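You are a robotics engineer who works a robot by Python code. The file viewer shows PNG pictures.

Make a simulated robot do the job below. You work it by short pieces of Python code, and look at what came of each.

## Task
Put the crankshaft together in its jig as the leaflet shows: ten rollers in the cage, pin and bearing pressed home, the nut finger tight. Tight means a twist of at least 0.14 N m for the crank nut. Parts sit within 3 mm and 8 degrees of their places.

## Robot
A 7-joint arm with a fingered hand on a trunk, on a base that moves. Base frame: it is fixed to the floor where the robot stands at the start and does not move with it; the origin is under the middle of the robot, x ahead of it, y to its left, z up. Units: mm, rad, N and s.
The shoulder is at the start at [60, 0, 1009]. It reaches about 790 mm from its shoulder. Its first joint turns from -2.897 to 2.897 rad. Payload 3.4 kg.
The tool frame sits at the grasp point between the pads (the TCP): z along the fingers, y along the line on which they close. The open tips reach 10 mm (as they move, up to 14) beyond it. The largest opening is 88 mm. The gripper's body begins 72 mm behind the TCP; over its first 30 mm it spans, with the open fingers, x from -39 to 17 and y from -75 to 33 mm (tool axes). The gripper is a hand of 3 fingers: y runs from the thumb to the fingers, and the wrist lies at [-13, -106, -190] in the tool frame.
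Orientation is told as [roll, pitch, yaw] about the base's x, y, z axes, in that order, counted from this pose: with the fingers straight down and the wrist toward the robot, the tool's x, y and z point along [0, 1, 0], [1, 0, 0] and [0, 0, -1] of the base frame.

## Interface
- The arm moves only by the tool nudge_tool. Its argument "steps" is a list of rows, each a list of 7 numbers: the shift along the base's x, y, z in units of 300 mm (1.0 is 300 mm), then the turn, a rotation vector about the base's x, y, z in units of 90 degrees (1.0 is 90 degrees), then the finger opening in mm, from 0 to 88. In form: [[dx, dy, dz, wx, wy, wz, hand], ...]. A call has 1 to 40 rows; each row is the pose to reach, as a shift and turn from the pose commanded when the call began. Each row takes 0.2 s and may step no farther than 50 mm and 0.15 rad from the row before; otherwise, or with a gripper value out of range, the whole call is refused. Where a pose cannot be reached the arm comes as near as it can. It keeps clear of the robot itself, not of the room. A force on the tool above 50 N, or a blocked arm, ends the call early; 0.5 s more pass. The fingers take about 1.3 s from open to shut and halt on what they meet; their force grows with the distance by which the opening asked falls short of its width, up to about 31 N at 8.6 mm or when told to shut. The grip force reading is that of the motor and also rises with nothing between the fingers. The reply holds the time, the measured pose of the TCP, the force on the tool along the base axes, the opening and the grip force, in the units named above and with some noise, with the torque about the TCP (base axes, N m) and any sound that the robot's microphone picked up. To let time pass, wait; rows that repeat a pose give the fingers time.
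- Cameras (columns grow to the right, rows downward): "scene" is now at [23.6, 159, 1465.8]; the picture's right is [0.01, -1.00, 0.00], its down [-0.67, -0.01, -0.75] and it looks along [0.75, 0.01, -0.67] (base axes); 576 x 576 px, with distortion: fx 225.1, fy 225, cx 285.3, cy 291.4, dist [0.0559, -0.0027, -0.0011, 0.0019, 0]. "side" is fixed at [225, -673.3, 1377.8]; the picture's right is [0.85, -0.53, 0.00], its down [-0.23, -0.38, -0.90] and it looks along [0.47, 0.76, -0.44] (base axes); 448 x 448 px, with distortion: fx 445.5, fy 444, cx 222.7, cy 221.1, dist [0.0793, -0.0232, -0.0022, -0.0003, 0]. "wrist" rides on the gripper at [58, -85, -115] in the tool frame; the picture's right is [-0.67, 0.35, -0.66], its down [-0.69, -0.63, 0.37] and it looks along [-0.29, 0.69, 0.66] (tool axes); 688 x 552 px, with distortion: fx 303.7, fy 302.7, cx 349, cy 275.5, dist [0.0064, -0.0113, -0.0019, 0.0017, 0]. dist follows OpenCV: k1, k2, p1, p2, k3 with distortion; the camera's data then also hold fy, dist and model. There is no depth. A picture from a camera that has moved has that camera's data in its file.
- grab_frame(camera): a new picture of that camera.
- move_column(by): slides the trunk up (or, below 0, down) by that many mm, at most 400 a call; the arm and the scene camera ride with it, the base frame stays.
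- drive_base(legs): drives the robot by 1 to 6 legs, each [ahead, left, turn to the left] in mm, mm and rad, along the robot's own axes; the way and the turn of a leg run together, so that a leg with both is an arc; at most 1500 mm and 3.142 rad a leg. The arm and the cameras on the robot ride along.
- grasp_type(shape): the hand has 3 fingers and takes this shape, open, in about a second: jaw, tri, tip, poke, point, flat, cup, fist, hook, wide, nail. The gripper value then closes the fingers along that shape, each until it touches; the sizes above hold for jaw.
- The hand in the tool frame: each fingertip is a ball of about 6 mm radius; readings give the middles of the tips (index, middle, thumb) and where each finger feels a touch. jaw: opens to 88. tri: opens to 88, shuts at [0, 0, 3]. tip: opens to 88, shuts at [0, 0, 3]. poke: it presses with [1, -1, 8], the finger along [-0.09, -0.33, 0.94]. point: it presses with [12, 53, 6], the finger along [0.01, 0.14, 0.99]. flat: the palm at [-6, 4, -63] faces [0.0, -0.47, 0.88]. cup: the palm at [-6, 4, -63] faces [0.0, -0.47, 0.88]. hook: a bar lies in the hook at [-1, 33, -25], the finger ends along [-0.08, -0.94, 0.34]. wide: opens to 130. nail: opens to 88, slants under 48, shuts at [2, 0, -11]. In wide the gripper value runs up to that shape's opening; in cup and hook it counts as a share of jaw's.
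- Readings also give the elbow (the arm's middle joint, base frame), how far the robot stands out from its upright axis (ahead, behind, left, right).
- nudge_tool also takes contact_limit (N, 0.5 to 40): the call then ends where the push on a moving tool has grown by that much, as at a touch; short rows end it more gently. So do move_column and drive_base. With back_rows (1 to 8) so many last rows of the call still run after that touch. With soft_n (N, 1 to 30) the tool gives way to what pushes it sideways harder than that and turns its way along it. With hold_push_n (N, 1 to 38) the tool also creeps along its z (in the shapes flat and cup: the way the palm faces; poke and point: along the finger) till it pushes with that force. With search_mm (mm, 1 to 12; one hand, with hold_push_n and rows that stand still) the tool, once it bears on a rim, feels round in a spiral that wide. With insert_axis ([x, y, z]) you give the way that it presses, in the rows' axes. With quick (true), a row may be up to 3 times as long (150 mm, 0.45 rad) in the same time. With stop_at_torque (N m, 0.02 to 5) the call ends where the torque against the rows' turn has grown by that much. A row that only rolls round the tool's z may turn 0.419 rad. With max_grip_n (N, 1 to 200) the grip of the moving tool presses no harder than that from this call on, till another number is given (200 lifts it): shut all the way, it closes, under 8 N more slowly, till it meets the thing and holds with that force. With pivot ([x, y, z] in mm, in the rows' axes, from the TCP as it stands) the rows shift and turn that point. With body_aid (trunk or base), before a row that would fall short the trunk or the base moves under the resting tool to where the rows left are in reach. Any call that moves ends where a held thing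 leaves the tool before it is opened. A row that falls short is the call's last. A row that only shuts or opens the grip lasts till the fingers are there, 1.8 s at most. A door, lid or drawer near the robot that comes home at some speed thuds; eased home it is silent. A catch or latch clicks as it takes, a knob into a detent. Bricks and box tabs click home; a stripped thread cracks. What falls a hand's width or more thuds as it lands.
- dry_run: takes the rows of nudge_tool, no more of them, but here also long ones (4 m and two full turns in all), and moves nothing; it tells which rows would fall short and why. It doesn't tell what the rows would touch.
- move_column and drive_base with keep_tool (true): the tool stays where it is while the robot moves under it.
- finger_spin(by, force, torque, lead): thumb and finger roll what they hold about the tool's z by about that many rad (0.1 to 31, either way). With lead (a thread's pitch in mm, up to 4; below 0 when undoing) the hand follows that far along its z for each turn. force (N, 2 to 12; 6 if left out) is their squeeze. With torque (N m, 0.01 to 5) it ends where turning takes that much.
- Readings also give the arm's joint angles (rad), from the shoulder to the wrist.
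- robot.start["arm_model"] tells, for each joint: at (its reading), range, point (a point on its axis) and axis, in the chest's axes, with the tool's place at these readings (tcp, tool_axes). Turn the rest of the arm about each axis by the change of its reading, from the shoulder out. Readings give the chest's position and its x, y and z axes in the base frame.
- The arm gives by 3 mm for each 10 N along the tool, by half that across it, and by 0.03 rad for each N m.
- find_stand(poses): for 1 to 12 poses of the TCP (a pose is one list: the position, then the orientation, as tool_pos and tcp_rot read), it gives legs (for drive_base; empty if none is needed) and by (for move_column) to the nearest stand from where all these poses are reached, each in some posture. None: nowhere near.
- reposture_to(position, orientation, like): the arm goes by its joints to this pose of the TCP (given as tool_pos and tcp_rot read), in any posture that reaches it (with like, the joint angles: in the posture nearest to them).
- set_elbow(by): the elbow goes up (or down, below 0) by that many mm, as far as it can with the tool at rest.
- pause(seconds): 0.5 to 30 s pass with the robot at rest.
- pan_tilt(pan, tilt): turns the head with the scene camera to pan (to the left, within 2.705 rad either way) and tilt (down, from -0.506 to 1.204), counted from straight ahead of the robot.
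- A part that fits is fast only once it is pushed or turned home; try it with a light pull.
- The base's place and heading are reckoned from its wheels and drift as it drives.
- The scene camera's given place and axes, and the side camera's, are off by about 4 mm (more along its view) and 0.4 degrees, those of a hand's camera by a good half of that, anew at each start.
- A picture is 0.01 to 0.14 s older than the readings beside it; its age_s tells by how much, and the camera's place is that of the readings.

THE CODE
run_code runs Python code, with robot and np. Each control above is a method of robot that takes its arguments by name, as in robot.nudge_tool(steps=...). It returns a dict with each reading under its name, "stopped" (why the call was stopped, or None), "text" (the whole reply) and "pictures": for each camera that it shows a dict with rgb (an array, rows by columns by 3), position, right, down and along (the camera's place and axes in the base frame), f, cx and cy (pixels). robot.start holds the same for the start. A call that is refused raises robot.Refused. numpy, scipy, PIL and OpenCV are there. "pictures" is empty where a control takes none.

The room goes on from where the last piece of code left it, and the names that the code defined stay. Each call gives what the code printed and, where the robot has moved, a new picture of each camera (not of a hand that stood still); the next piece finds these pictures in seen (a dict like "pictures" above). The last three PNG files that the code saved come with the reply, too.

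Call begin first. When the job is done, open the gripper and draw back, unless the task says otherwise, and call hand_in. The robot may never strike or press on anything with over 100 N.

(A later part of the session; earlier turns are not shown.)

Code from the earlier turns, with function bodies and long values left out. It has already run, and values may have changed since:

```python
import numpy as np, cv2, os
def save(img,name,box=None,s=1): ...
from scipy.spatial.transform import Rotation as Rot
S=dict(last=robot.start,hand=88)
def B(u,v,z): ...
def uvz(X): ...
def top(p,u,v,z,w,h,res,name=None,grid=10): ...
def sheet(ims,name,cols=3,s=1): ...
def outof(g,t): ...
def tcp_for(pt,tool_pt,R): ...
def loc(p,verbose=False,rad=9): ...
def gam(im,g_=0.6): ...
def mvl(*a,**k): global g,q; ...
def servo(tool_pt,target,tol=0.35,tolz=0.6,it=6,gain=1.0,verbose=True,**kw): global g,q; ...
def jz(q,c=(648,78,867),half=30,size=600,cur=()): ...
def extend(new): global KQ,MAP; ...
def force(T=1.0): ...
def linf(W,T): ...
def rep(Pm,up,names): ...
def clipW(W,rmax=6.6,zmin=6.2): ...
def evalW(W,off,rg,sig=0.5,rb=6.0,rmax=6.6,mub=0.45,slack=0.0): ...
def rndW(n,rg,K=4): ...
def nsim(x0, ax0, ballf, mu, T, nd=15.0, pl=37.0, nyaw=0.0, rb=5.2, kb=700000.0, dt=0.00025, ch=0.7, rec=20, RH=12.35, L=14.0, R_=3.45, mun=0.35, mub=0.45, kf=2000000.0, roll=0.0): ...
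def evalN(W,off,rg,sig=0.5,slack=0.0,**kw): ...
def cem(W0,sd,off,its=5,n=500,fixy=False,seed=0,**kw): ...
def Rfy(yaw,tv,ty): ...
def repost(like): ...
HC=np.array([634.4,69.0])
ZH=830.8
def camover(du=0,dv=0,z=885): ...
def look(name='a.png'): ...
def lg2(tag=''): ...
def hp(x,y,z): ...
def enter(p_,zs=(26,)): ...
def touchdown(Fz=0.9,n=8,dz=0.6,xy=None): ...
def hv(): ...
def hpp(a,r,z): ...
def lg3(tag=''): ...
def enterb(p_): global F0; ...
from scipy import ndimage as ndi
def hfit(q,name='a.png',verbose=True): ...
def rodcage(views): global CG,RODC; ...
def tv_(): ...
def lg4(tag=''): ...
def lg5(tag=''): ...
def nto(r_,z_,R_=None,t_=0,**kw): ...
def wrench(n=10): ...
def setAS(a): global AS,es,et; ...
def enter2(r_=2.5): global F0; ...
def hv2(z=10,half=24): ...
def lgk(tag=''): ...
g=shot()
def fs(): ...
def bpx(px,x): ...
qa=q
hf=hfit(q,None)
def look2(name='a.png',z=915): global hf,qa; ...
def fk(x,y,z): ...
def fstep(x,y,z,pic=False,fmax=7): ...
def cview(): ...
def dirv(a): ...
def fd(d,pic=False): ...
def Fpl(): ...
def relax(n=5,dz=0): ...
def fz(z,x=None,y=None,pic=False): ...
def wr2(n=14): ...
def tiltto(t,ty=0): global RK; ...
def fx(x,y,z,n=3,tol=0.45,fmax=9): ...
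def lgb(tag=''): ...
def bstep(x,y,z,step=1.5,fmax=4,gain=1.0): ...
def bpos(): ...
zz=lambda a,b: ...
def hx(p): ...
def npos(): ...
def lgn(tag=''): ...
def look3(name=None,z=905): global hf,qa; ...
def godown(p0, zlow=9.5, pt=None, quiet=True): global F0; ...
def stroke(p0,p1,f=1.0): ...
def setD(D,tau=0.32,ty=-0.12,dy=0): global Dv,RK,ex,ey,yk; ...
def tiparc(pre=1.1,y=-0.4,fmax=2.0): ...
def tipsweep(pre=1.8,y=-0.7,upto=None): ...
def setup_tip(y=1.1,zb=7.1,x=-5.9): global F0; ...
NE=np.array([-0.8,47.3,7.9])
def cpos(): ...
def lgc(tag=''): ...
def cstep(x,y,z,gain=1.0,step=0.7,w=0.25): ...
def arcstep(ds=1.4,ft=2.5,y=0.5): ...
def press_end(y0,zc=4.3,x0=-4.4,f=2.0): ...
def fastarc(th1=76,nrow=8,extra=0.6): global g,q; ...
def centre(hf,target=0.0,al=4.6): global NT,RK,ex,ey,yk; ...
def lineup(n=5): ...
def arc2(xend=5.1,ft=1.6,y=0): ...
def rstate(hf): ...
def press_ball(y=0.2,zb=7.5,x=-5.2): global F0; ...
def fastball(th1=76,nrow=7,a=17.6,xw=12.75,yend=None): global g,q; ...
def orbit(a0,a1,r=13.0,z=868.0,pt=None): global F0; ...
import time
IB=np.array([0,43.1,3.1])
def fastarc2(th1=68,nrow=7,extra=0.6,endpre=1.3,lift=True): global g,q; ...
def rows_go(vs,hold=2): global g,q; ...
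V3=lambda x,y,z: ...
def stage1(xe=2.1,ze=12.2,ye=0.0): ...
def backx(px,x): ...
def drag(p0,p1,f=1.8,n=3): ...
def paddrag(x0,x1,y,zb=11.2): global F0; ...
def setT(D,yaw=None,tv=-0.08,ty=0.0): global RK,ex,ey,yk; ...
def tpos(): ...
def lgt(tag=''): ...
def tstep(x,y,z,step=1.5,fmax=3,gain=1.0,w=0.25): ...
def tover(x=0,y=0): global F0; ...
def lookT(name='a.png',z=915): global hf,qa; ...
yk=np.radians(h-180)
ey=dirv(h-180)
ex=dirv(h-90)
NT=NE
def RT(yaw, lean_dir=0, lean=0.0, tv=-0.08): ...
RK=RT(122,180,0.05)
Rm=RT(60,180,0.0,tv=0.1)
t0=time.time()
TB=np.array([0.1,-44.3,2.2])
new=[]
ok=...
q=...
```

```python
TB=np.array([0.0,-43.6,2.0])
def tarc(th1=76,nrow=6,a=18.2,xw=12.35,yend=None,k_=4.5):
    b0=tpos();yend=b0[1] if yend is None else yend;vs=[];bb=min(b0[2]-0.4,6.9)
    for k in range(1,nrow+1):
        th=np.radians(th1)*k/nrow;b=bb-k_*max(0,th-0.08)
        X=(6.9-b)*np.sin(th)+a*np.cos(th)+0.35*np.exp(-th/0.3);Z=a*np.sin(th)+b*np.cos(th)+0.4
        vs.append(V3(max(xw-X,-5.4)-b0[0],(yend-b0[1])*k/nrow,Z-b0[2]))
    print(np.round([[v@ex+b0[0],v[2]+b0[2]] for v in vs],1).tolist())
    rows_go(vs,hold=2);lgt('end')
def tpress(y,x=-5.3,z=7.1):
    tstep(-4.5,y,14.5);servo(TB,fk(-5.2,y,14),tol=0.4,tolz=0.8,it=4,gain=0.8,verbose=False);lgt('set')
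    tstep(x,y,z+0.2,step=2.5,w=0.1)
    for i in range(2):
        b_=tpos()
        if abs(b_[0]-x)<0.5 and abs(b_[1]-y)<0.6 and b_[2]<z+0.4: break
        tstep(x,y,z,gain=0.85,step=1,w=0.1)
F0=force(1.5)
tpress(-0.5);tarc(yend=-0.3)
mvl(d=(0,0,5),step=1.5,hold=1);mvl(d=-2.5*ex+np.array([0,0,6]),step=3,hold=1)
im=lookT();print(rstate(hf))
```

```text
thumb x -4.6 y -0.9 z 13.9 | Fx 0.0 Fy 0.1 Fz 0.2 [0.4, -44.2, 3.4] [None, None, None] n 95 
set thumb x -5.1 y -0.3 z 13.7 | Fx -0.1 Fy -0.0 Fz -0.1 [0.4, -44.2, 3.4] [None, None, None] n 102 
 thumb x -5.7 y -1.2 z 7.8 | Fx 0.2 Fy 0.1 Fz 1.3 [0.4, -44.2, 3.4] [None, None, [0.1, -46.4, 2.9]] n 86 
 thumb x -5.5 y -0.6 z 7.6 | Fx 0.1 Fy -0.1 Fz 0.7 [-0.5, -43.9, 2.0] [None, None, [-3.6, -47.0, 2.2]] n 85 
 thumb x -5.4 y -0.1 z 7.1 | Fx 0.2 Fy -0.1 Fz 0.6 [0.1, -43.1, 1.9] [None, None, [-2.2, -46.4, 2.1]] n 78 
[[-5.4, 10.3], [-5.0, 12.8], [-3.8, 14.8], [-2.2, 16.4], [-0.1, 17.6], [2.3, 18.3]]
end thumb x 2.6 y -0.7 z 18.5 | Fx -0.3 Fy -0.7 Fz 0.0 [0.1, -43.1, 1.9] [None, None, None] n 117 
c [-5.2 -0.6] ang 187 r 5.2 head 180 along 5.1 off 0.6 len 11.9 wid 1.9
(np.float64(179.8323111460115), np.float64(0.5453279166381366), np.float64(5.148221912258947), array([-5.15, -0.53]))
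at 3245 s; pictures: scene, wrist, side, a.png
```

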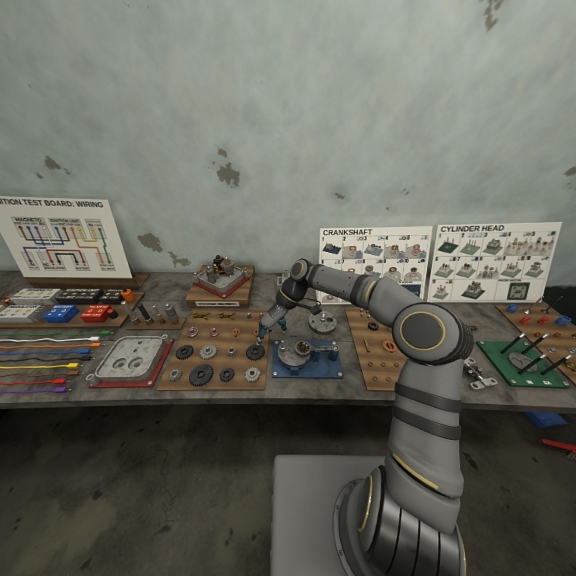

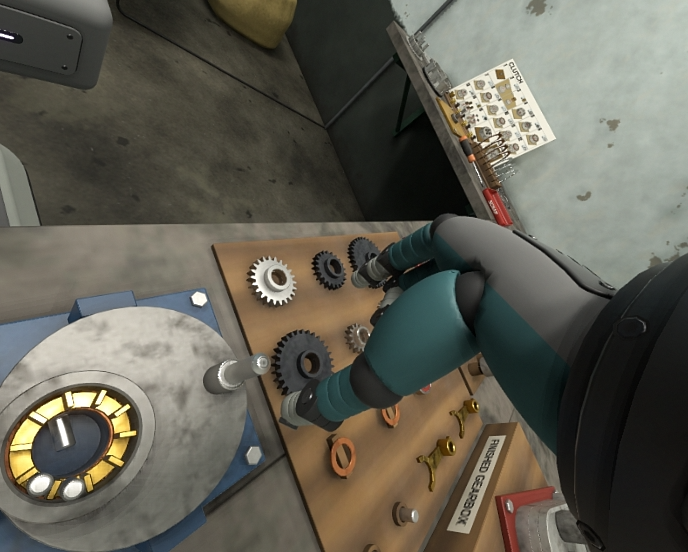

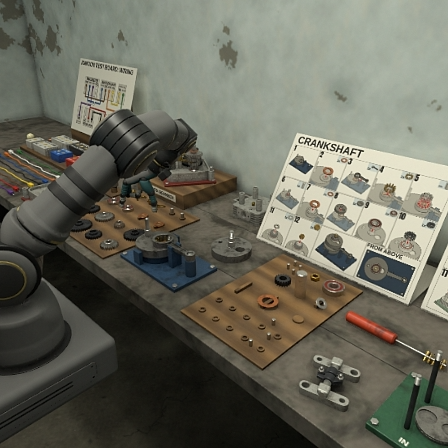

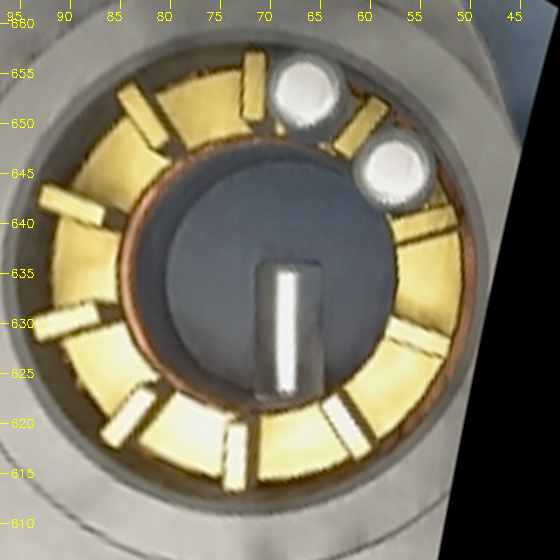

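```python
TB=np.array([0.0,-43.7,2.4])
def lgt(tag=''):
    F=fs()-F0;L=S['last'];t=(L.get('touch') or [None]*3)[2];s=''
    if t is not None:
        d=outof(q,t)-outof(q,TB);s='touch dx %.1f dy %.1f dz %.1f'%(d@ex,d@ey,d[2])
    o=(L.get('touch') or [None]*3)[:2]
    print(tag,'thumb x %.1f y %.1f z %.1f | Fx %.1f Fy %.1f Fz %.1f'%(*tpos(),F@ex,F@ey,F[2]),s,o if any(o) else '',L['stopped'] or '')
mvl(d=(0,0,15));tover(-2,0.3)
for p_ in [(-3,0.3,30),(-4,0.3,20)]: tstep(*p_,step=3)
tpress(0.3,x=-4.9,z=6.0);ims=[jz(q,c=hp(0,0,25),half=45,size=450)]
tstep(-4.4,0.3,6.0);F=force(1.5)-F0;print(F@ex,F@ey,F[2]);lgt('hold')
for p_ in [(-4.8,9.2),(-4.3,12.2),(-3.2,14.4),(-1.6,16.0)]:
    b=tpos();rows_go([V3(p_[0]-b[0],0.3-b[1],p_[1]-b[2])],hold=3);lgt();ims.append(jz(q,c=hp(0,0,25),half=45,size=450))
sheet(ims,'a.png',cols=3)
```

```text
over thumb x -2.1 y -0.0 z 46.1 | Fx 0.0 Fy 0.0 Fz 0.0   
 thumb x -3.9 y 0.5 z 30.1 | Fx -0.6 Fy 0.0 Fz 0.1   
 thumb x -3.7 y 0.8 z 19.6 | Fx -0.1 Fy -0.1 Fz -0.1   
 thumb x -4.5 y -0.4 z 15.4 | Fx -0.3 Fy 0.3 Fz -0.3   
set thumb x -5.5 y 0.2 z 14.0 | Fx -0.7 Fy -0.2 Fz -0.3   
 thumb x -5.4 y 0.3 z 8.3 | Fx 0.1 Fy -0.9 Fz 5.4 touch dx -0.8 dy 0.4 dz -4.3  
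 thumb x -4.6 y 0.4 z 5.0 | Fx -0.7 Fy 0.2 Fz 2.8 touch dx -0.9 dy 6.6 dz -5.3  
 thumb x -4.1 y 1.0 z 5.5 | Fx -1.9 Fy 0.6 Fz 0.2 touch dx 1.7 dy -0.6 dz -0.7  
-2.111088338022685 0.1424992247860281 0.2
hold thumb x -4.1 y 1.0 z 5.5 | Fx -2.1 Fy 0.1 Fz 0.2 touch dx 2.0 dy 0.1 dz -0.8  
 thumb x -4.3 y -0.6 z 8.9 | Fx -1.8 Fy 0.2 Fz 0.4 touch dx 1.7 dy 0.8 dz -0.5  
 thumb x -4.2 y 0.0 z 12.4 | Fx -0.5 Fy -0.0 Fz 0.1   
 thumb x -4.1 y 0.8 z 14.2 | Fx -0.5 Fy 0.2 Fz -0.1   
 thumb x -2.0 y 0.2 z 15.7 | Fx -0.7 Fy 0.2 Fz 0.1
at 3266 s; pictures: scene, wrist, side, a.png
```

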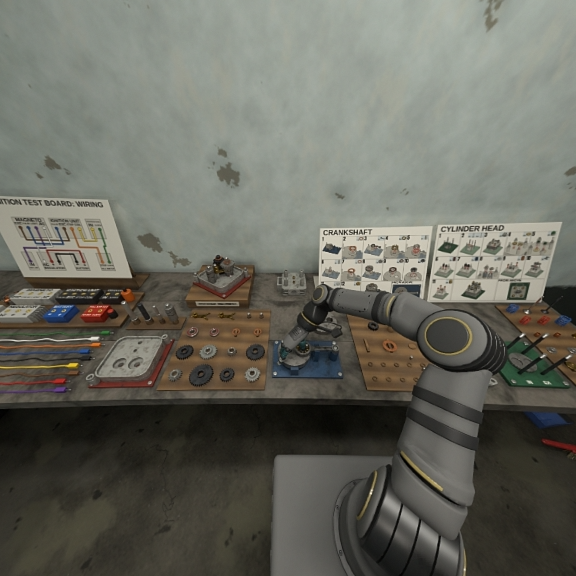

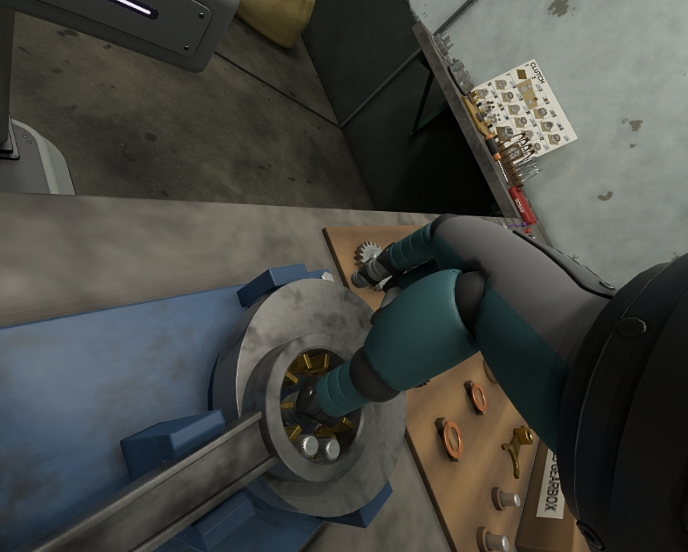

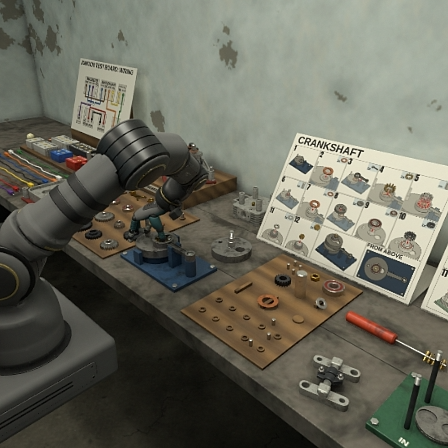

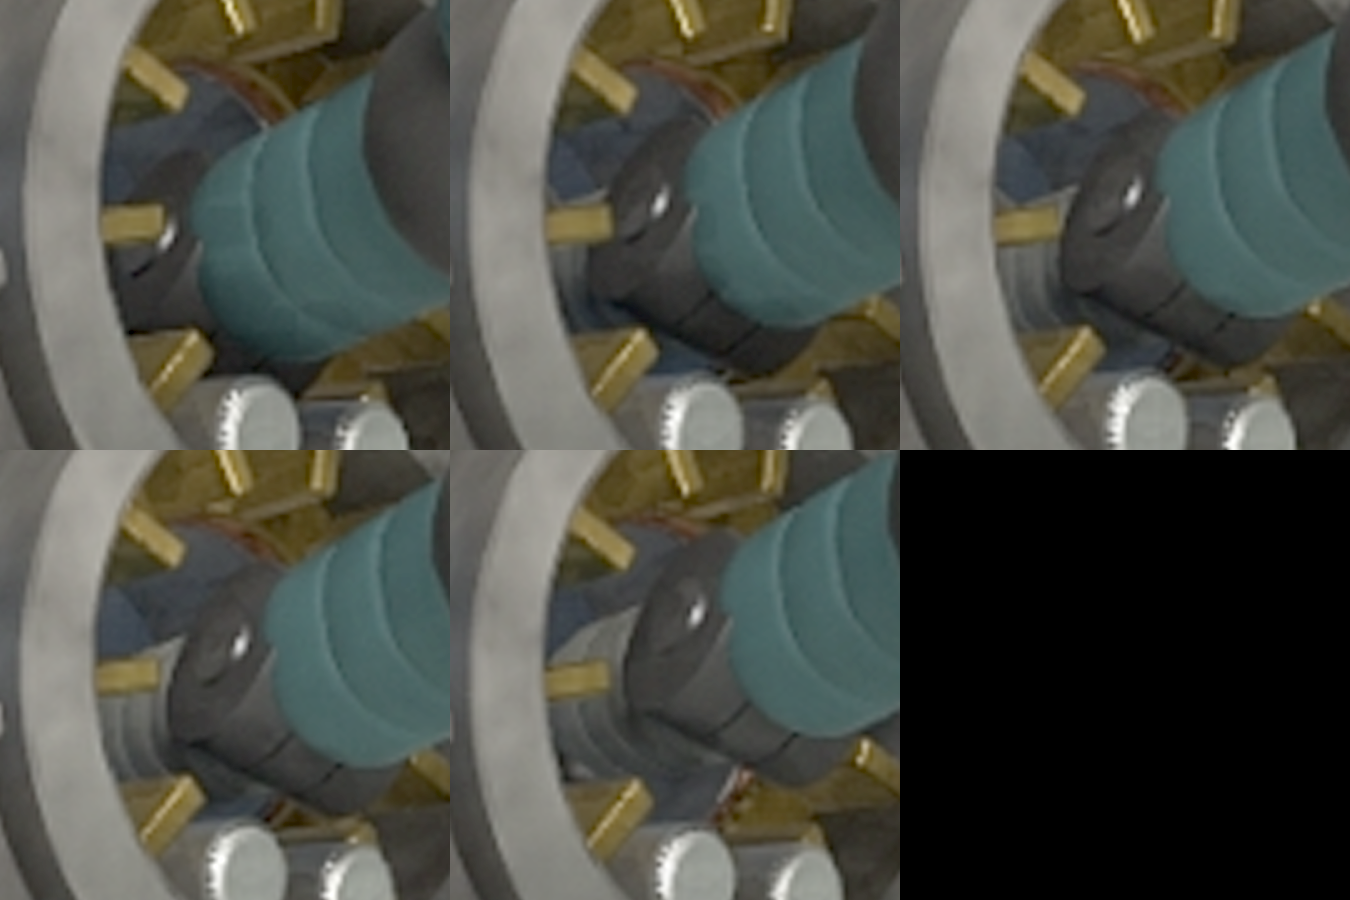

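```python
F=force(2)-F0;print(F@ex,F@ey,F[2])
b=tpos();rows_go([V3(-0.3-b[0],0.2-b[1],16.3-b[2]),V3(1.2-b[0],0.2-b[1],17.0-b[2]),V3(2.8-b[0],0.2-b[1],17.5-b[2])],hold=3);lgt()
F=force(2)-F0;print(F@ex,F@ey,F[2])
mvl(d=(0,0,5),step=1.5,hold=1);mvl(d=-2.5*ex+np.array([0,0,6]),step=3,hold=1)
F=force(2)-F0;print(F@ex,F@ey,F[2])
im=lookT();print(rstate(hf))
```

```text
-0.25733739715511833 0.3560582312283047 0.020000000000000004
 thumb x 2.2 y 0.3 z 18.0 | Fx -0.1 Fy -0.0 Fz -0.1   
-0.13465443949071343 0.17426468926733782 -0.12
-0.31632989729205074 0.2771919841539445 -0.08
c [-2.3 -1.2] ang 208 r 2.7 head 192 along 2.6 off 0.7 len 12.3 wid 1.8
(np.float64(192.28809624590315), np.float64(0.7721475495859046), np.float64(2.5582777672548156), array([-2.34, -1.3 ]))
at 3278 s; pictures: scene, wrist, side, a.png
```

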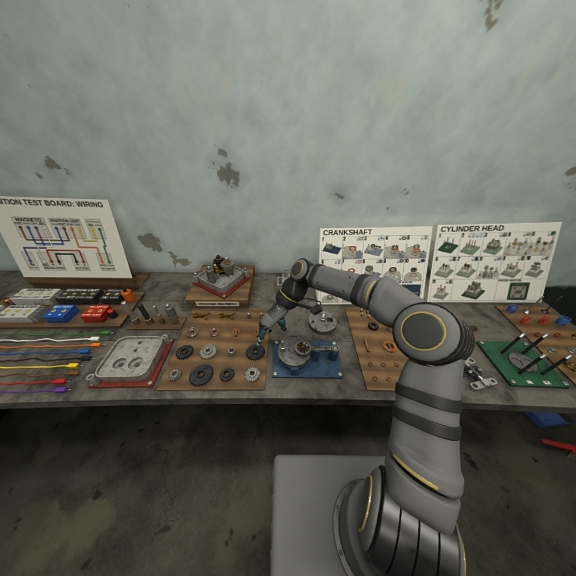

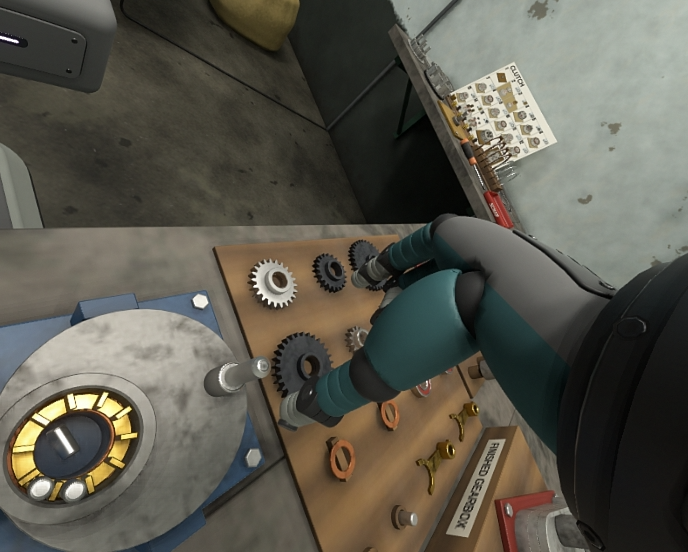

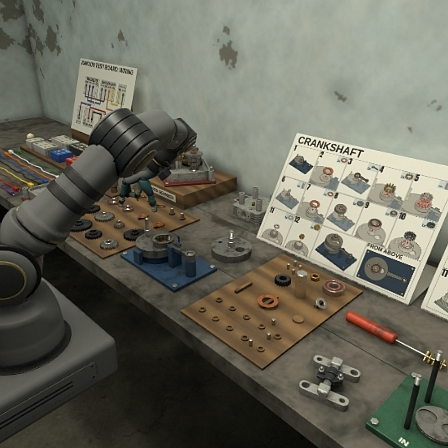

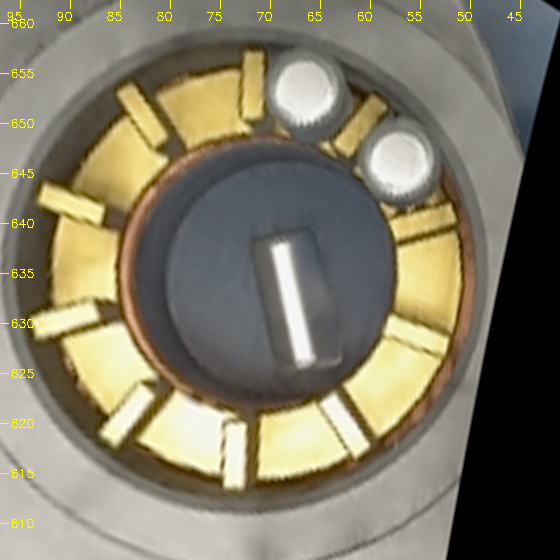

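```python
h,off,al,c=rstate(hf);Dn=h;setT(Dn);RK=RT(122,180,0.05);yo=off
mvl(d=(0,0,15));tover(-2,yo)
for p_ in [(-3,yo,30),(-3.8,yo,18)]: tstep(*p_,step=3)
servo(TB,fk(-4.6,yo,14.5),tol=0.4,tolz=0.8,it=4,gain=0.8,verbose=False);F0=force(1.5)
for z in (12.6,11.8,11.0,10.2,9.4):
    tstep(-4.6,yo,z,step=1,gain=0.9)
    if (fs()-F0)[2]>0.9: break
b=tpos();rows_go([V3(1.6,(yo-b[1])/2,0),V3(3.2,yo-b[1],0)],hold=3);lgt('drag')
mvl(d=(0,0,4),step=1.5,hold=1)
im=lookT();print(rstate(hf))
```

```text
over thumb x -2.0 y 0.9 z 44.9 | Fx 0.0 Fy 0.0 Fz 0.0   
 thumb x -2.6 y 0.9 z 30.0 | Fx -0.1 Fy -0.0 Fz -0.0   
 thumb x -4.3 y 1.9 z 17.2 | Fx -0.0 Fy -0.1 Fz 0.2   
 thumb x -5.6 y 0.8 z 12.9 | Fx 0.3 Fy 0.0 Fz 0.0   
 thumb x -4.6 y 0.2 z 12.6 | Fx -0.1 Fy 0.3 Fz 0.3   
 thumb x -4.3 y 0.9 z 11.5 | Fx -0.5 Fy 0.1 Fz 1.1 touch dx 0.9 dy 0.1 dz -5.9  
drag thumb x -1.2 y 0.7 z 11.2 | Fx -0.2 Fy -0.1 Fz 1.2 touch dx 0.7 dy 0.2 dz -5.5  
c [-4.6 -1.5] ang 198 r 4.8 head 193 along 4.8 off 0.5 len 12.3 wid 1.8
(np.float64(192.75714317590834), np.float64(0.520322320693272), np.float64(4.821393800028545), array([-4.59, -1.57]))
at 3300 s; pictures: scene, wrist, side, a.png
```

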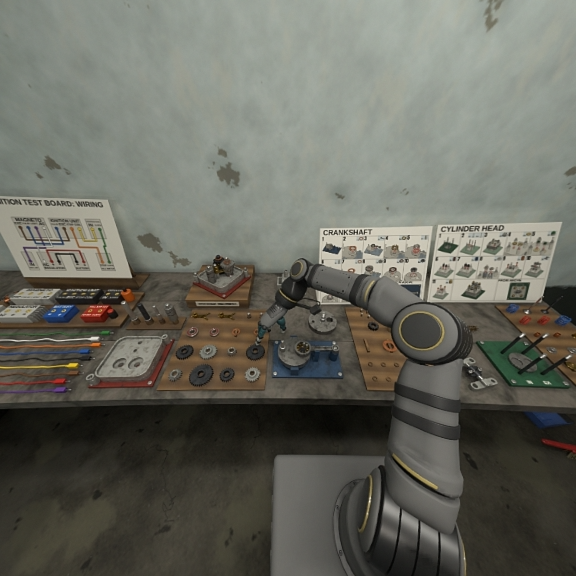

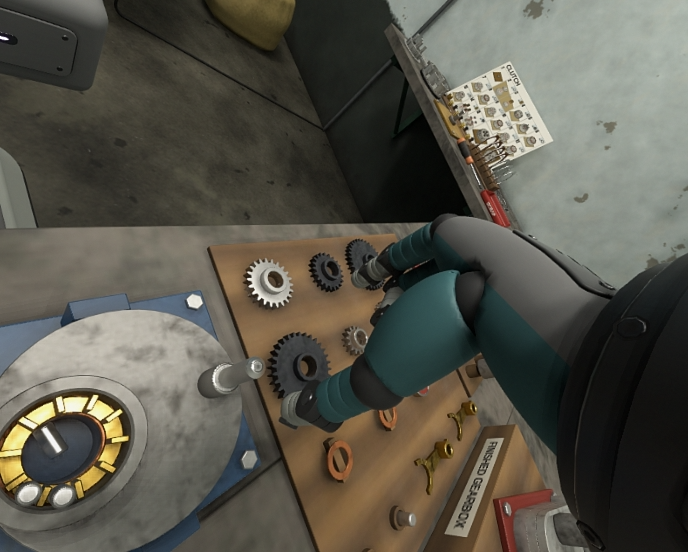

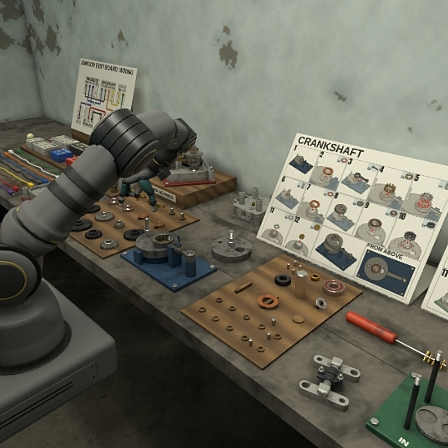

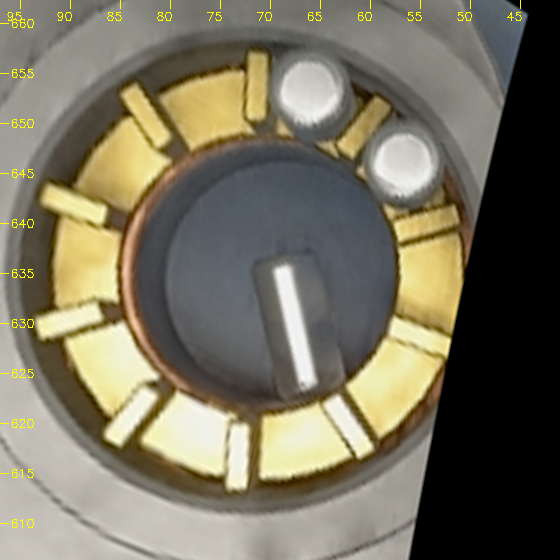

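```python
h,off,al,c=rstate(hf);setT(h);RK=RT(132,h,0.03);yo=off-0.1
mvl(d=(0,0,15));tover(-2,yo)
for p_ in [(-3,yo,30),(-4,yo,20)]: tstep(*p_,step=3)
servo(TB,fk(-5.0,yo,14.5),tol=0.4,tolz=0.8,it=4,gain=0.8,verbose=False);F0=force(3);lgt('set')
for z in (11,9,7.5,6.4): tstep(-5.0,yo,z,step=1.5,gain=0.9,w=0.1)
for x in (-4.3,-3.6,-2.9,-2.3):
    tstep(x,yo,6.4,step=1,gain=0.9,w=0.0)
    if (fs()-F0)@ex<-2.8: break
for k in range(9):
    b=tpos();rows_go([V3(0.0 if k<4 else 0.35,0.5*(yo-b[1]),1.0)],hold=3);lgt('up')
    if np.linalg.norm(fs()-F0)<0.6: break
```

```text
over thumb x -2.3 y 0.6 z 45.4 | Fx 0.0 Fy 0.0 Fz 0.0   
 thumb x -2.2 y -0.1 z 29.8 | Fx 0.2 Fy -0.1 Fz -0.1   
 thumb x -4.4 y 0.1 z 20.0 | Fx -0.1 Fy -0.2 Fz -0.7   
set thumb x -5.1 y 0.3 z 14.8 | Fx 0.0 Fy 0.0 Fz 0.0   
 thumb x -5.0 y 0.4 z 11.6 | Fx 0.2 Fy -0.0 Fz 0.3   
 thumb x -4.8 y 0.3 z 10.1 | Fx 0.1 Fy -0.9 Fz 1.8 touch dx -0.3 dy 1.3 dz -3.7  
 thumb x -5.0 y 0.2 z 8.9 | Fx -0.5 Fy -1.2 Fz 4.0 touch dx 0.7 dy 1.6 dz -2.0  
 thumb x -5.4 y -0.4 z 8.0 | Fx -0.8 Fy -1.6 Fz 7.1 touch dx -0.4 dy 0.6 dz -1.7  
 thumb x -4.5 y 1.1 z 5.1 | Fx -2.4 Fy -1.3 Fz 5.0 touch dx 1.3 dy 5.2 dz -3.3  
 thumb x -3.6 y 1.8 z 5.0 | Fx -1.8 Fy 0.6 Fz 1.4 touch dx 1.1 dy 2.6 dz -3.3  
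 thumb x -3.3 y 0.2 z 5.9 | Fx -3.1 Fy 0.6 Fz 0.3 touch dx 0.6 dy -0.2 dz 0.8  
up thumb x -3.4 y -0.4 z 6.4 | Fx -4.2 Fy 0.7 Fz 0.6 touch dx 1.7 dy -0.0 dz 0.8  
up thumb x -3.6 y 0.8 z 7.4 | Fx -3.5 Fy 0.5 Fz 0.6 touch dx 1.0 dy -0.8 dz -0.1  
up thumb x -3.5 y 0.5 z 8.1 | Fx -3.2 Fy 0.8 Fz 0.3 touch dx 1.1 dy 0.1 dz 0.3  
up thumb x -3.0 y 1.0 z 10.0 | Fx -3.4 Fy 1.0 Fz 0.8 touch dx 1.3 dy -0.8 dz -0.2  
up thumb x -2.9 y 0.3 z 11.1 | Fx -3.2 Fy 0.3 Fz 1.7 touch dx 1.8 dy -1.3 dz -0.4  
up thumb x -2.1 y 0.2 z 12.0 | Fx -3.1 Fy 0.3 Fz 1.7 touch dx 1.5 dy -0.2 dz -1.7  
up thumb x -2.0 y 0.9 z 13.1 | Fx -1.5 Fy 0.3 Fz 1.6 touch dx 2.4 dy -0.8 dz -1.0  
up thumb x -1.2 y 0.2 z 14.2 | Fx -0.8 Fy -0.1 Fz 1.1 touch dx 2.1 dy 0.7 dz -1.1  
up thumb x -1.3 y 0.3 z 14.2 | Fx -1.0 Fy -0.1 Fz 1.5 touch dx 2.5 dy 1.3 dz -2.1
at 3333 s; pictures: scene, wrist, side
```

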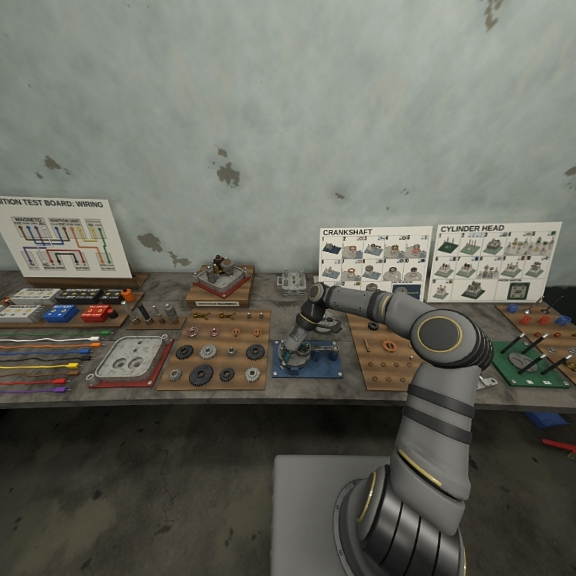

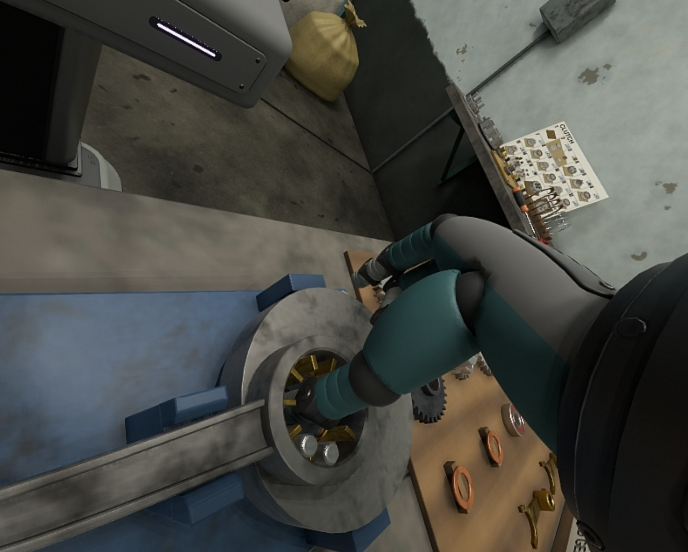

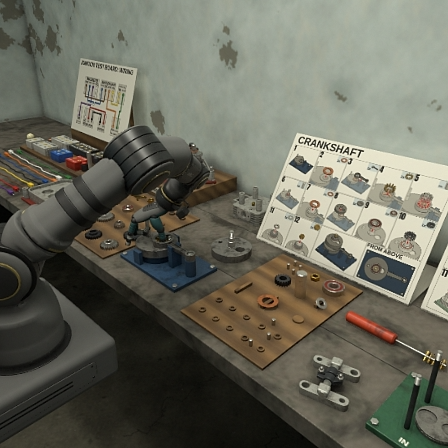

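```python
for k in range(8):
    b=tpos();F=fs()-F0;f=np.hypot(F@ex,F[2])
    if f<0.6 or b[0]>3.4: break
    dz=0.35*np.clip(-(F@ex)/max(F[2],0.5),0,1)*2+0.3*(f-2.2)
    rows_go([V3(0.9,0.5*(0.3-b[1]),dz)],hold=3);lgt('fw')
```

```text
fw thumb x -0.2 y 0.6 z 15.0 | Fx -0.8 Fy 0.2 Fz 1.0 touch dx 2.3 dy 0.4 dz -2.2  
fw thumb x 0.8 y 0.0 z 16.0 | Fx -0.6 Fy -0.1 Fz 0.9 touch dx 2.9 dy 0.2 dz -2.8  
fw thumb x 1.7 y -0.5 z 15.7 | Fx -0.2 Fy -0.2 Fz 0.8 touch dx 2.3 dy 0.8 dz -1.5  
fw thumb x 1.8 y 0.4 z 16.0 | Fx -0.3 Fy -0.3 Fz 1.6 touch dx 2.3 dy -0.2 dz -2.5  
fw thumb x 3.9 y 0.2 z 16.6 | Fx 0.2 Fy -0.0 Fz 1.9
at 3339 s; pictures: scene, wrist, side
```

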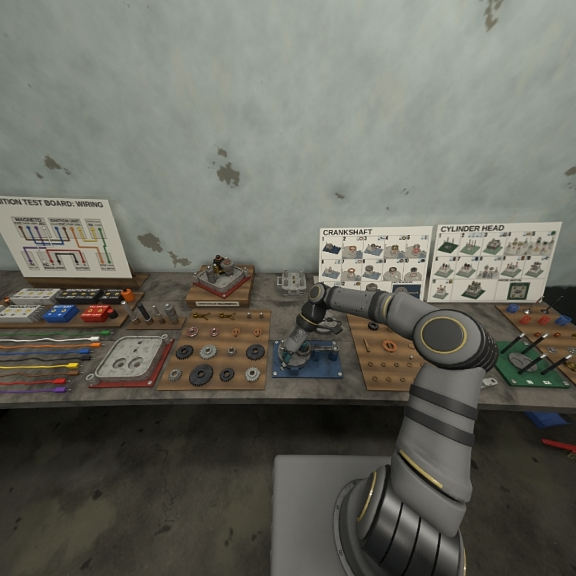

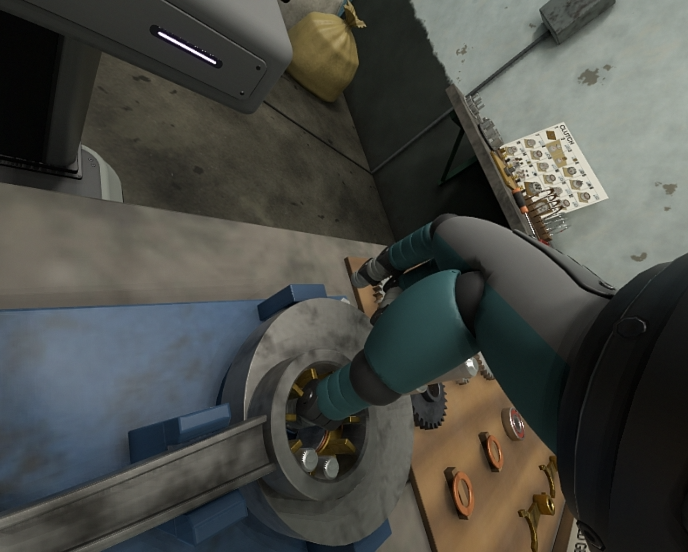

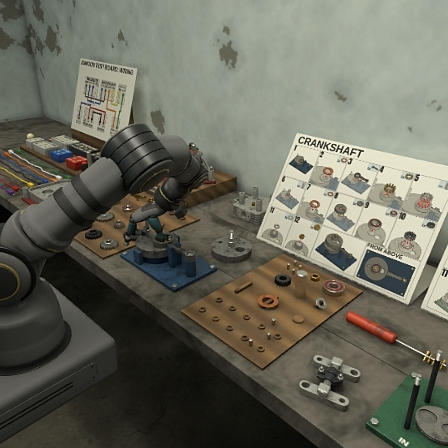

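```python
F=force(1.5)-F0;print(F@ex,F@ey,F[2]);lgt()
rows_go([V3(0.1*k,0,0.6*k) for k in range(1,6)],hold=2);lgt()
mvl(d=(0,0,4),step=1.0,hold=1);lgt();mvl(d=-3*ex+np.array([0,0,6]),step=3,hold=1)
im=lookT()
```

```text
0.03977533181056537 0.29140679981661277 -0.2
 thumb x 3.9 y 0.2 z 16.6 | Fx 0.0 Fy 0.3 Fz -0.2   
 thumb x 4.1 y 0.5 z 18.2 | Fx -0.0 Fy 0.2 Fz -0.1   
 thumb x 4.2 y 0.3 z 22.4 | Fx -0.1 Fy -0.7 Fz -0.6   
c [-2.   0.5] ang 167 r 2.1 head 85 along 0.3 off 2.1 len 12.6 wid 2.1
at 3350 s; pictures: scene, wrist, side, a.png
```

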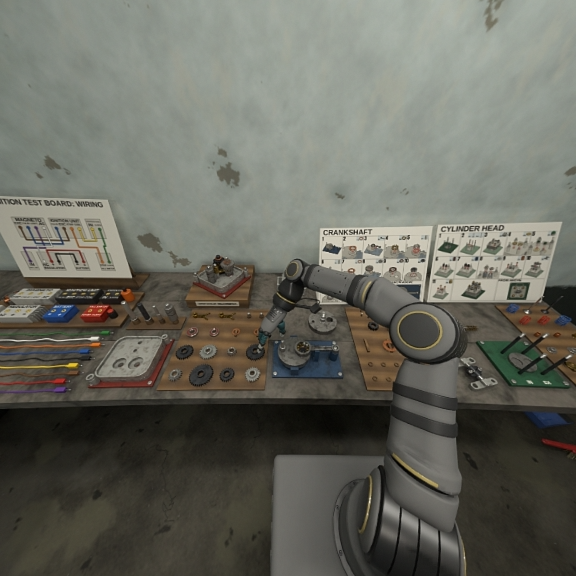

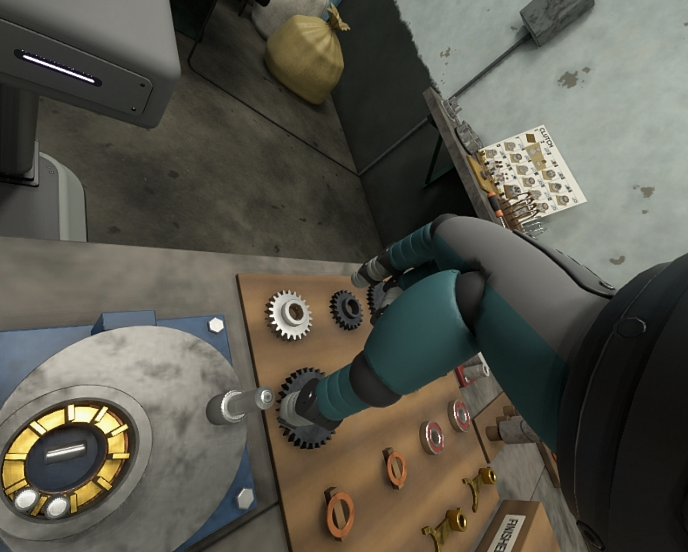

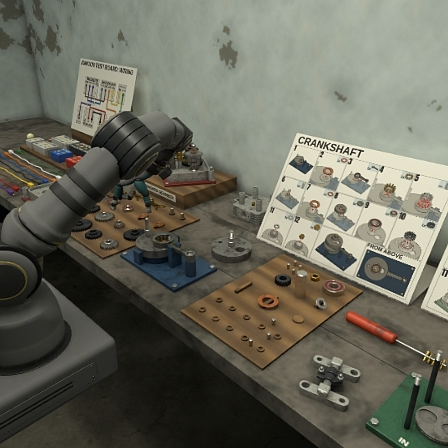

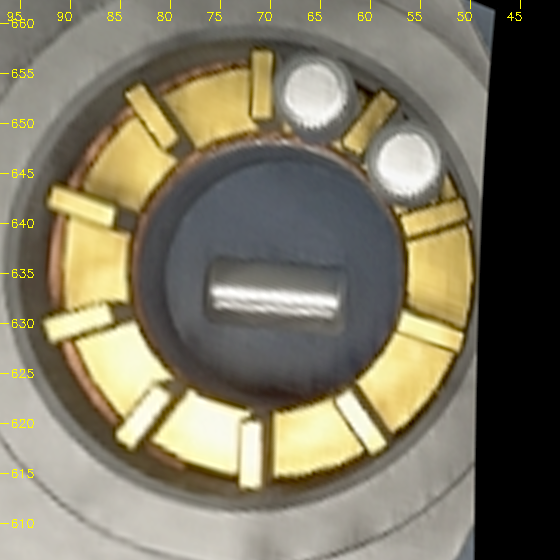

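```python
def rs2(hf,Dn):
    # roller state in the frame of the heading nearest Dn: heading, lateral (left +), along
    c=hf['c']-HC;h=np.degrees(hf['h']);h=Dn+((h-Dn+90)%180-90)
    return h,c@dirv(h+90)[:2],c@dirv(h)[:2]
def tdown(x,y,f=0.9):
    global F0
    k=min(1,3/max(np.hypot(x,y),1e-6));tover(x*k*0.7,y*k*0.7)
    mvl(d=fk(x*k,y*k,30)-outof(q,TB),step=4);mvl(d=fk(x*0.85,y*0.85,19)-outof(q,TB),step=3)
    servo(TB,fk(x,y,14.3),tol=0.4,tolz=0.8,it=4,gain=0.8,verbose=False);F0=force(1.5)
    for z in (12.2,11.4,10.6,9.8):
        tstep(x,y,z,step=1,gain=0.9)
        if (fs()-F0)[2]>f: break
def tdrag(x0,y0,x1,y1):
    tdown(x0,y0);b=tpos();rows_go([V3((x1-b[0])*k/3,(y1-b[1])*k/3,0) for k in (1,2,3)],hold=3);lgt('drag');mvl(d=(0,0,4),step=1.5,hold=1)
h,off,al=rs2(hf,85);print(h,off,al);setT(h);RK=RT(128,h,0.02);mvl(d=(0,0,15))
tdrag(-3.6,off+0.9,-3.6,off+0.9-3.6);im0=lookT(None);h,off,al=rs2(hf,h);print(h,off,al)
ims=[im0]
if abs(off)<1.0:
    setT(h);mvl(d=(0,0,15));x0=max(al-4.2,-4.6);tdrag(x0,off,x0+5.2-al,off);ims.append(lookT(None));print(rs2(hf,h))
sheet(ims,'a.png',cols=2)
```

```text
84.97636941626193 2.071762143885046 0.2950298549890414
over thumb x -1.2 y 0.9 z 45.0 | Fx 0.0 Fy 0.0 Fz 0.0   
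 thumb x -4.4 y 2.5 z 12.8 | Fx 0.3 Fy 0.0 Fz 0.4   
 thumb x -3.3 y 3.6 z 11.9 | Fx -0.0 Fy -0.4 Fz 0.5 touch dx -3.1 dy -3.8 dz -5.4  
 thumb x -3.5 y 3.6 z 11.6 | Fx 0.1 Fy -0.2 Fz 1.0   
drag thumb x -3.6 y -0.5 z 10.9 | Fx 0.4 Fy 0.9 Fz 0.8 touch dx 1.0 dy -5.4 dz -6.1  
c [6.5 0.2] ang 2 r 6.5 head 274 along 0.2 off 6.5 len 12.4 wid 2.2
93.7845927669848 -6.493767234256881 -0.17958147127606053
at 3373 s; pictures: scene, wrist, side, a.png
```

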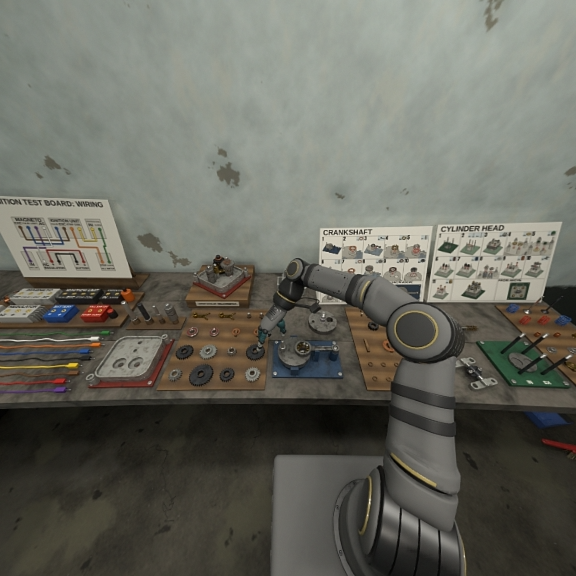

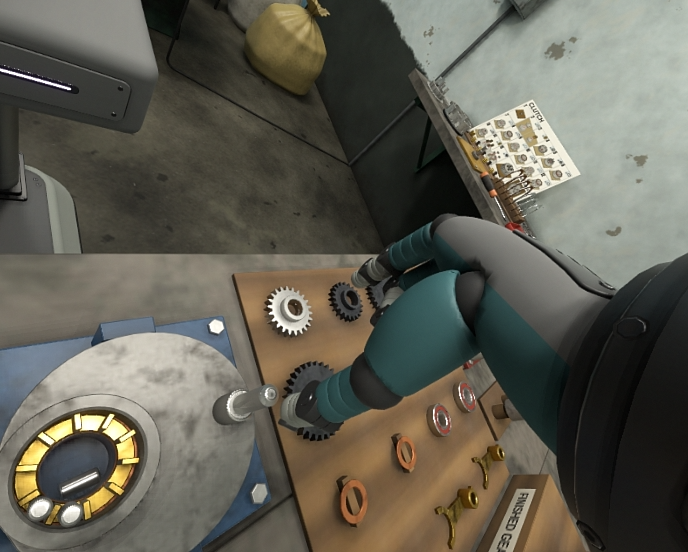

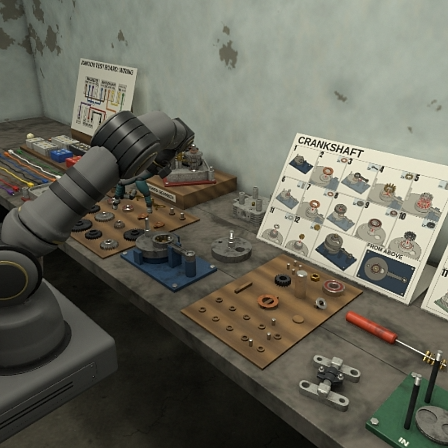

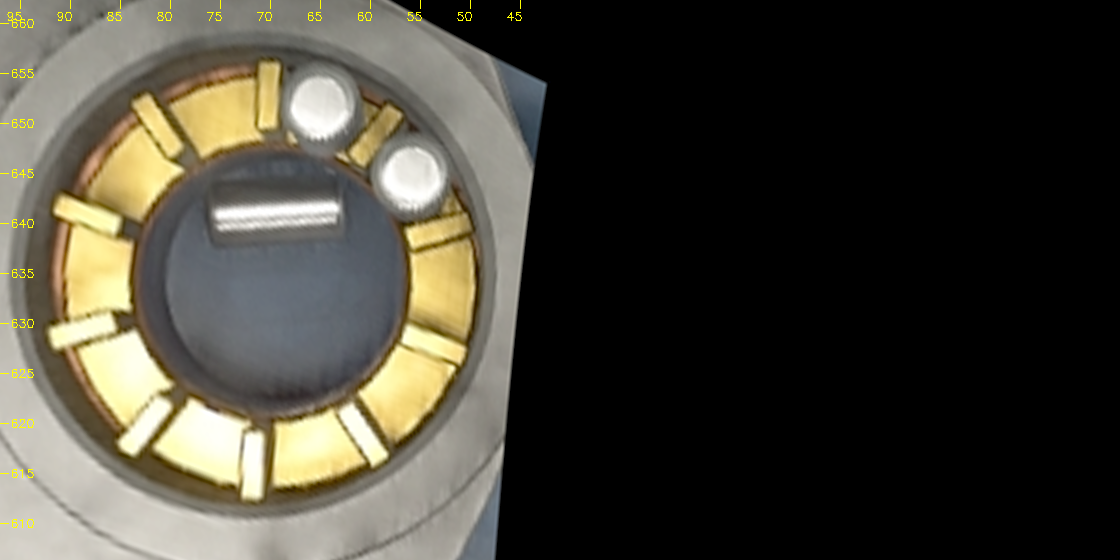

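```python
hfit0=hfit
def hfit(q,name='a.png',verbose=True):
    o=hfit0(q,None,verbose=False);res=10
    t=top(q,HC[0],HC[1],ZH+3.5,32,32,res,grid=0).astype(float).mean(2);t=ndi.gaussian_filter(np.log(t+20),1.5);c0=(t.shape[0]-1)/2
    gy,gx=np.gradient(t);gu,gv=-gy,-gx
    cam=uvz(q['position']);par=(o['c']-cam[:2])*3.0/(cam[2]-ZH-6.5);c=o['c']-HC+par;best=(-1,)
    s=np.linspace(-5,5,21)
    for dh in np.radians(np.arange(-3,3.1,1)):
        a=np.array([np.cos(o['h']+dh),np.sin(o['h']+dh)]);n=np.array([-a[1],a[0]])
        for dn in np.arange(-1.5,1.51,0.1):
            sc=0
            for sg in (-1,1):
                P=c+np.outer(s,a)+(dn+sg*3.5)*n;ij=[c0-P[:,0]*res,c0-P[:,1]*res]
                sc+=np.sqrt(abs((ndi.map_coordinates(gu,ij,order=1)*n[0]+ndi.map_coordinates(gv,ij,order=1)*n[1]).mean()))
            if sc>best[0]: best=(sc,dh,dn,a,n)
    _,dh,dn,a,n=best;c1=c+dn*n-a*(par@a);o['c']=HC+c1;o['h']+=dh;o['dn']=dn
    if verbose: print('c',c1.round(1),'head %.0f along %.1f off %.1f len %.1f wid %.1f dn %.1f'%(np.degrees(o['h'])%360,c1@a,c1@n,o['len'],o['wid'],dn))
    im=np.array(gam(top(q,HC[0],HC[1],ZH+3.5,56,56,10,grid=5),0.7));c0=(im.shape[0]-1)/2
    for sa in (-1,1):
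        for sn in (-1,1):
            P=c1+sa*7.1*a+sn*3.45*n;cv2.circle(im,(int(c0-P[1]*10),int(c0-P[0]*10)),3,(255,0,0),-1)
    o['im']=im
    if name: save(im,name)
    return o
import cv2
hf=hfit(qa,None);ims=[hf['im']]
def idxroll(Dn,n=4,first=True):
    global yk,ex,ey,RK,NT
    out=[]
    for k in range(n):
        h,off,al=rs2(hf,Dn);print('state %.0f off %.1f al %.1f'%(h,off,al))
        if abs(off)<0.75: break
        yk=np.radians(h);ey=dirv(h);ex=dirv(h+90);RK=Rfy(yk,0.4,0.12);NT=NE
        if np.linalg.norm(Rot.from_matrix(RK@S['cR'].T).as_rotvec())>0.06:
            mvl(d=(0,0,max(0,935-min(outof(q,IB)[2],outof(q,TB)[2]))));mvl(tcp_for(hp(0,0,105),IB,RK),RK)
        a_=dirv(h)[:2];n_=dirv(h+90)[:2];m=np.clip(-off,-2.3,2.3);o0=np.clip(off-m/2,-6.4,6.4);s=np.clip(al,-1.5,0.5)
        stroke(o0*n_+s*a_,(o0+2*m)*n_+s*a_);out.append(look3())
    return out
ims+=idxroll(94,n=3);print(rs2(hf,94));sheet(ims,'a.png',cols=4,s=0.7)
```

```text
c [7.1 0.3] head 274 along 0.2 off 7.1 len 12.4 wid 2.2 dn 0.4
state 94 off -7.1 al -0.2
down nail [6.4 1.3 5.8] F [-0.2  0.6  3.8] [[2.6, 47.0, 8.1], None, None] 
end  nail [ 2.  -1.1  5.2] F [0.2 0.1 0.7] [None, None, None] 
c [-4.2 -3.2] head 277 along 2.6 off -4.6 len 12.6 wid 2.2 dn 0.8
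state 97 off 4.6 al -2.6
down nail [-5.2 -1.7  6. ] F [0.1 0.6 1.9] [[-3.9, 46.0, 7.5], None, None] 
end  nail [-2.  -2.4  6.1] F [0.1 0.3 3.3] [None, None, None] 
c [ 2.2 -4.4] head 301 along 4.9 off -0.4 len 12.6 wid 2.2 dn 0.3
state 121 off 0.4 al -4.9
(np.float64(120.8469803887827), np.float64(0.4152363848596589), np.float64(-4.903388182405449))
at 3439 s; pictures: scene, wrist, side, a.png
```

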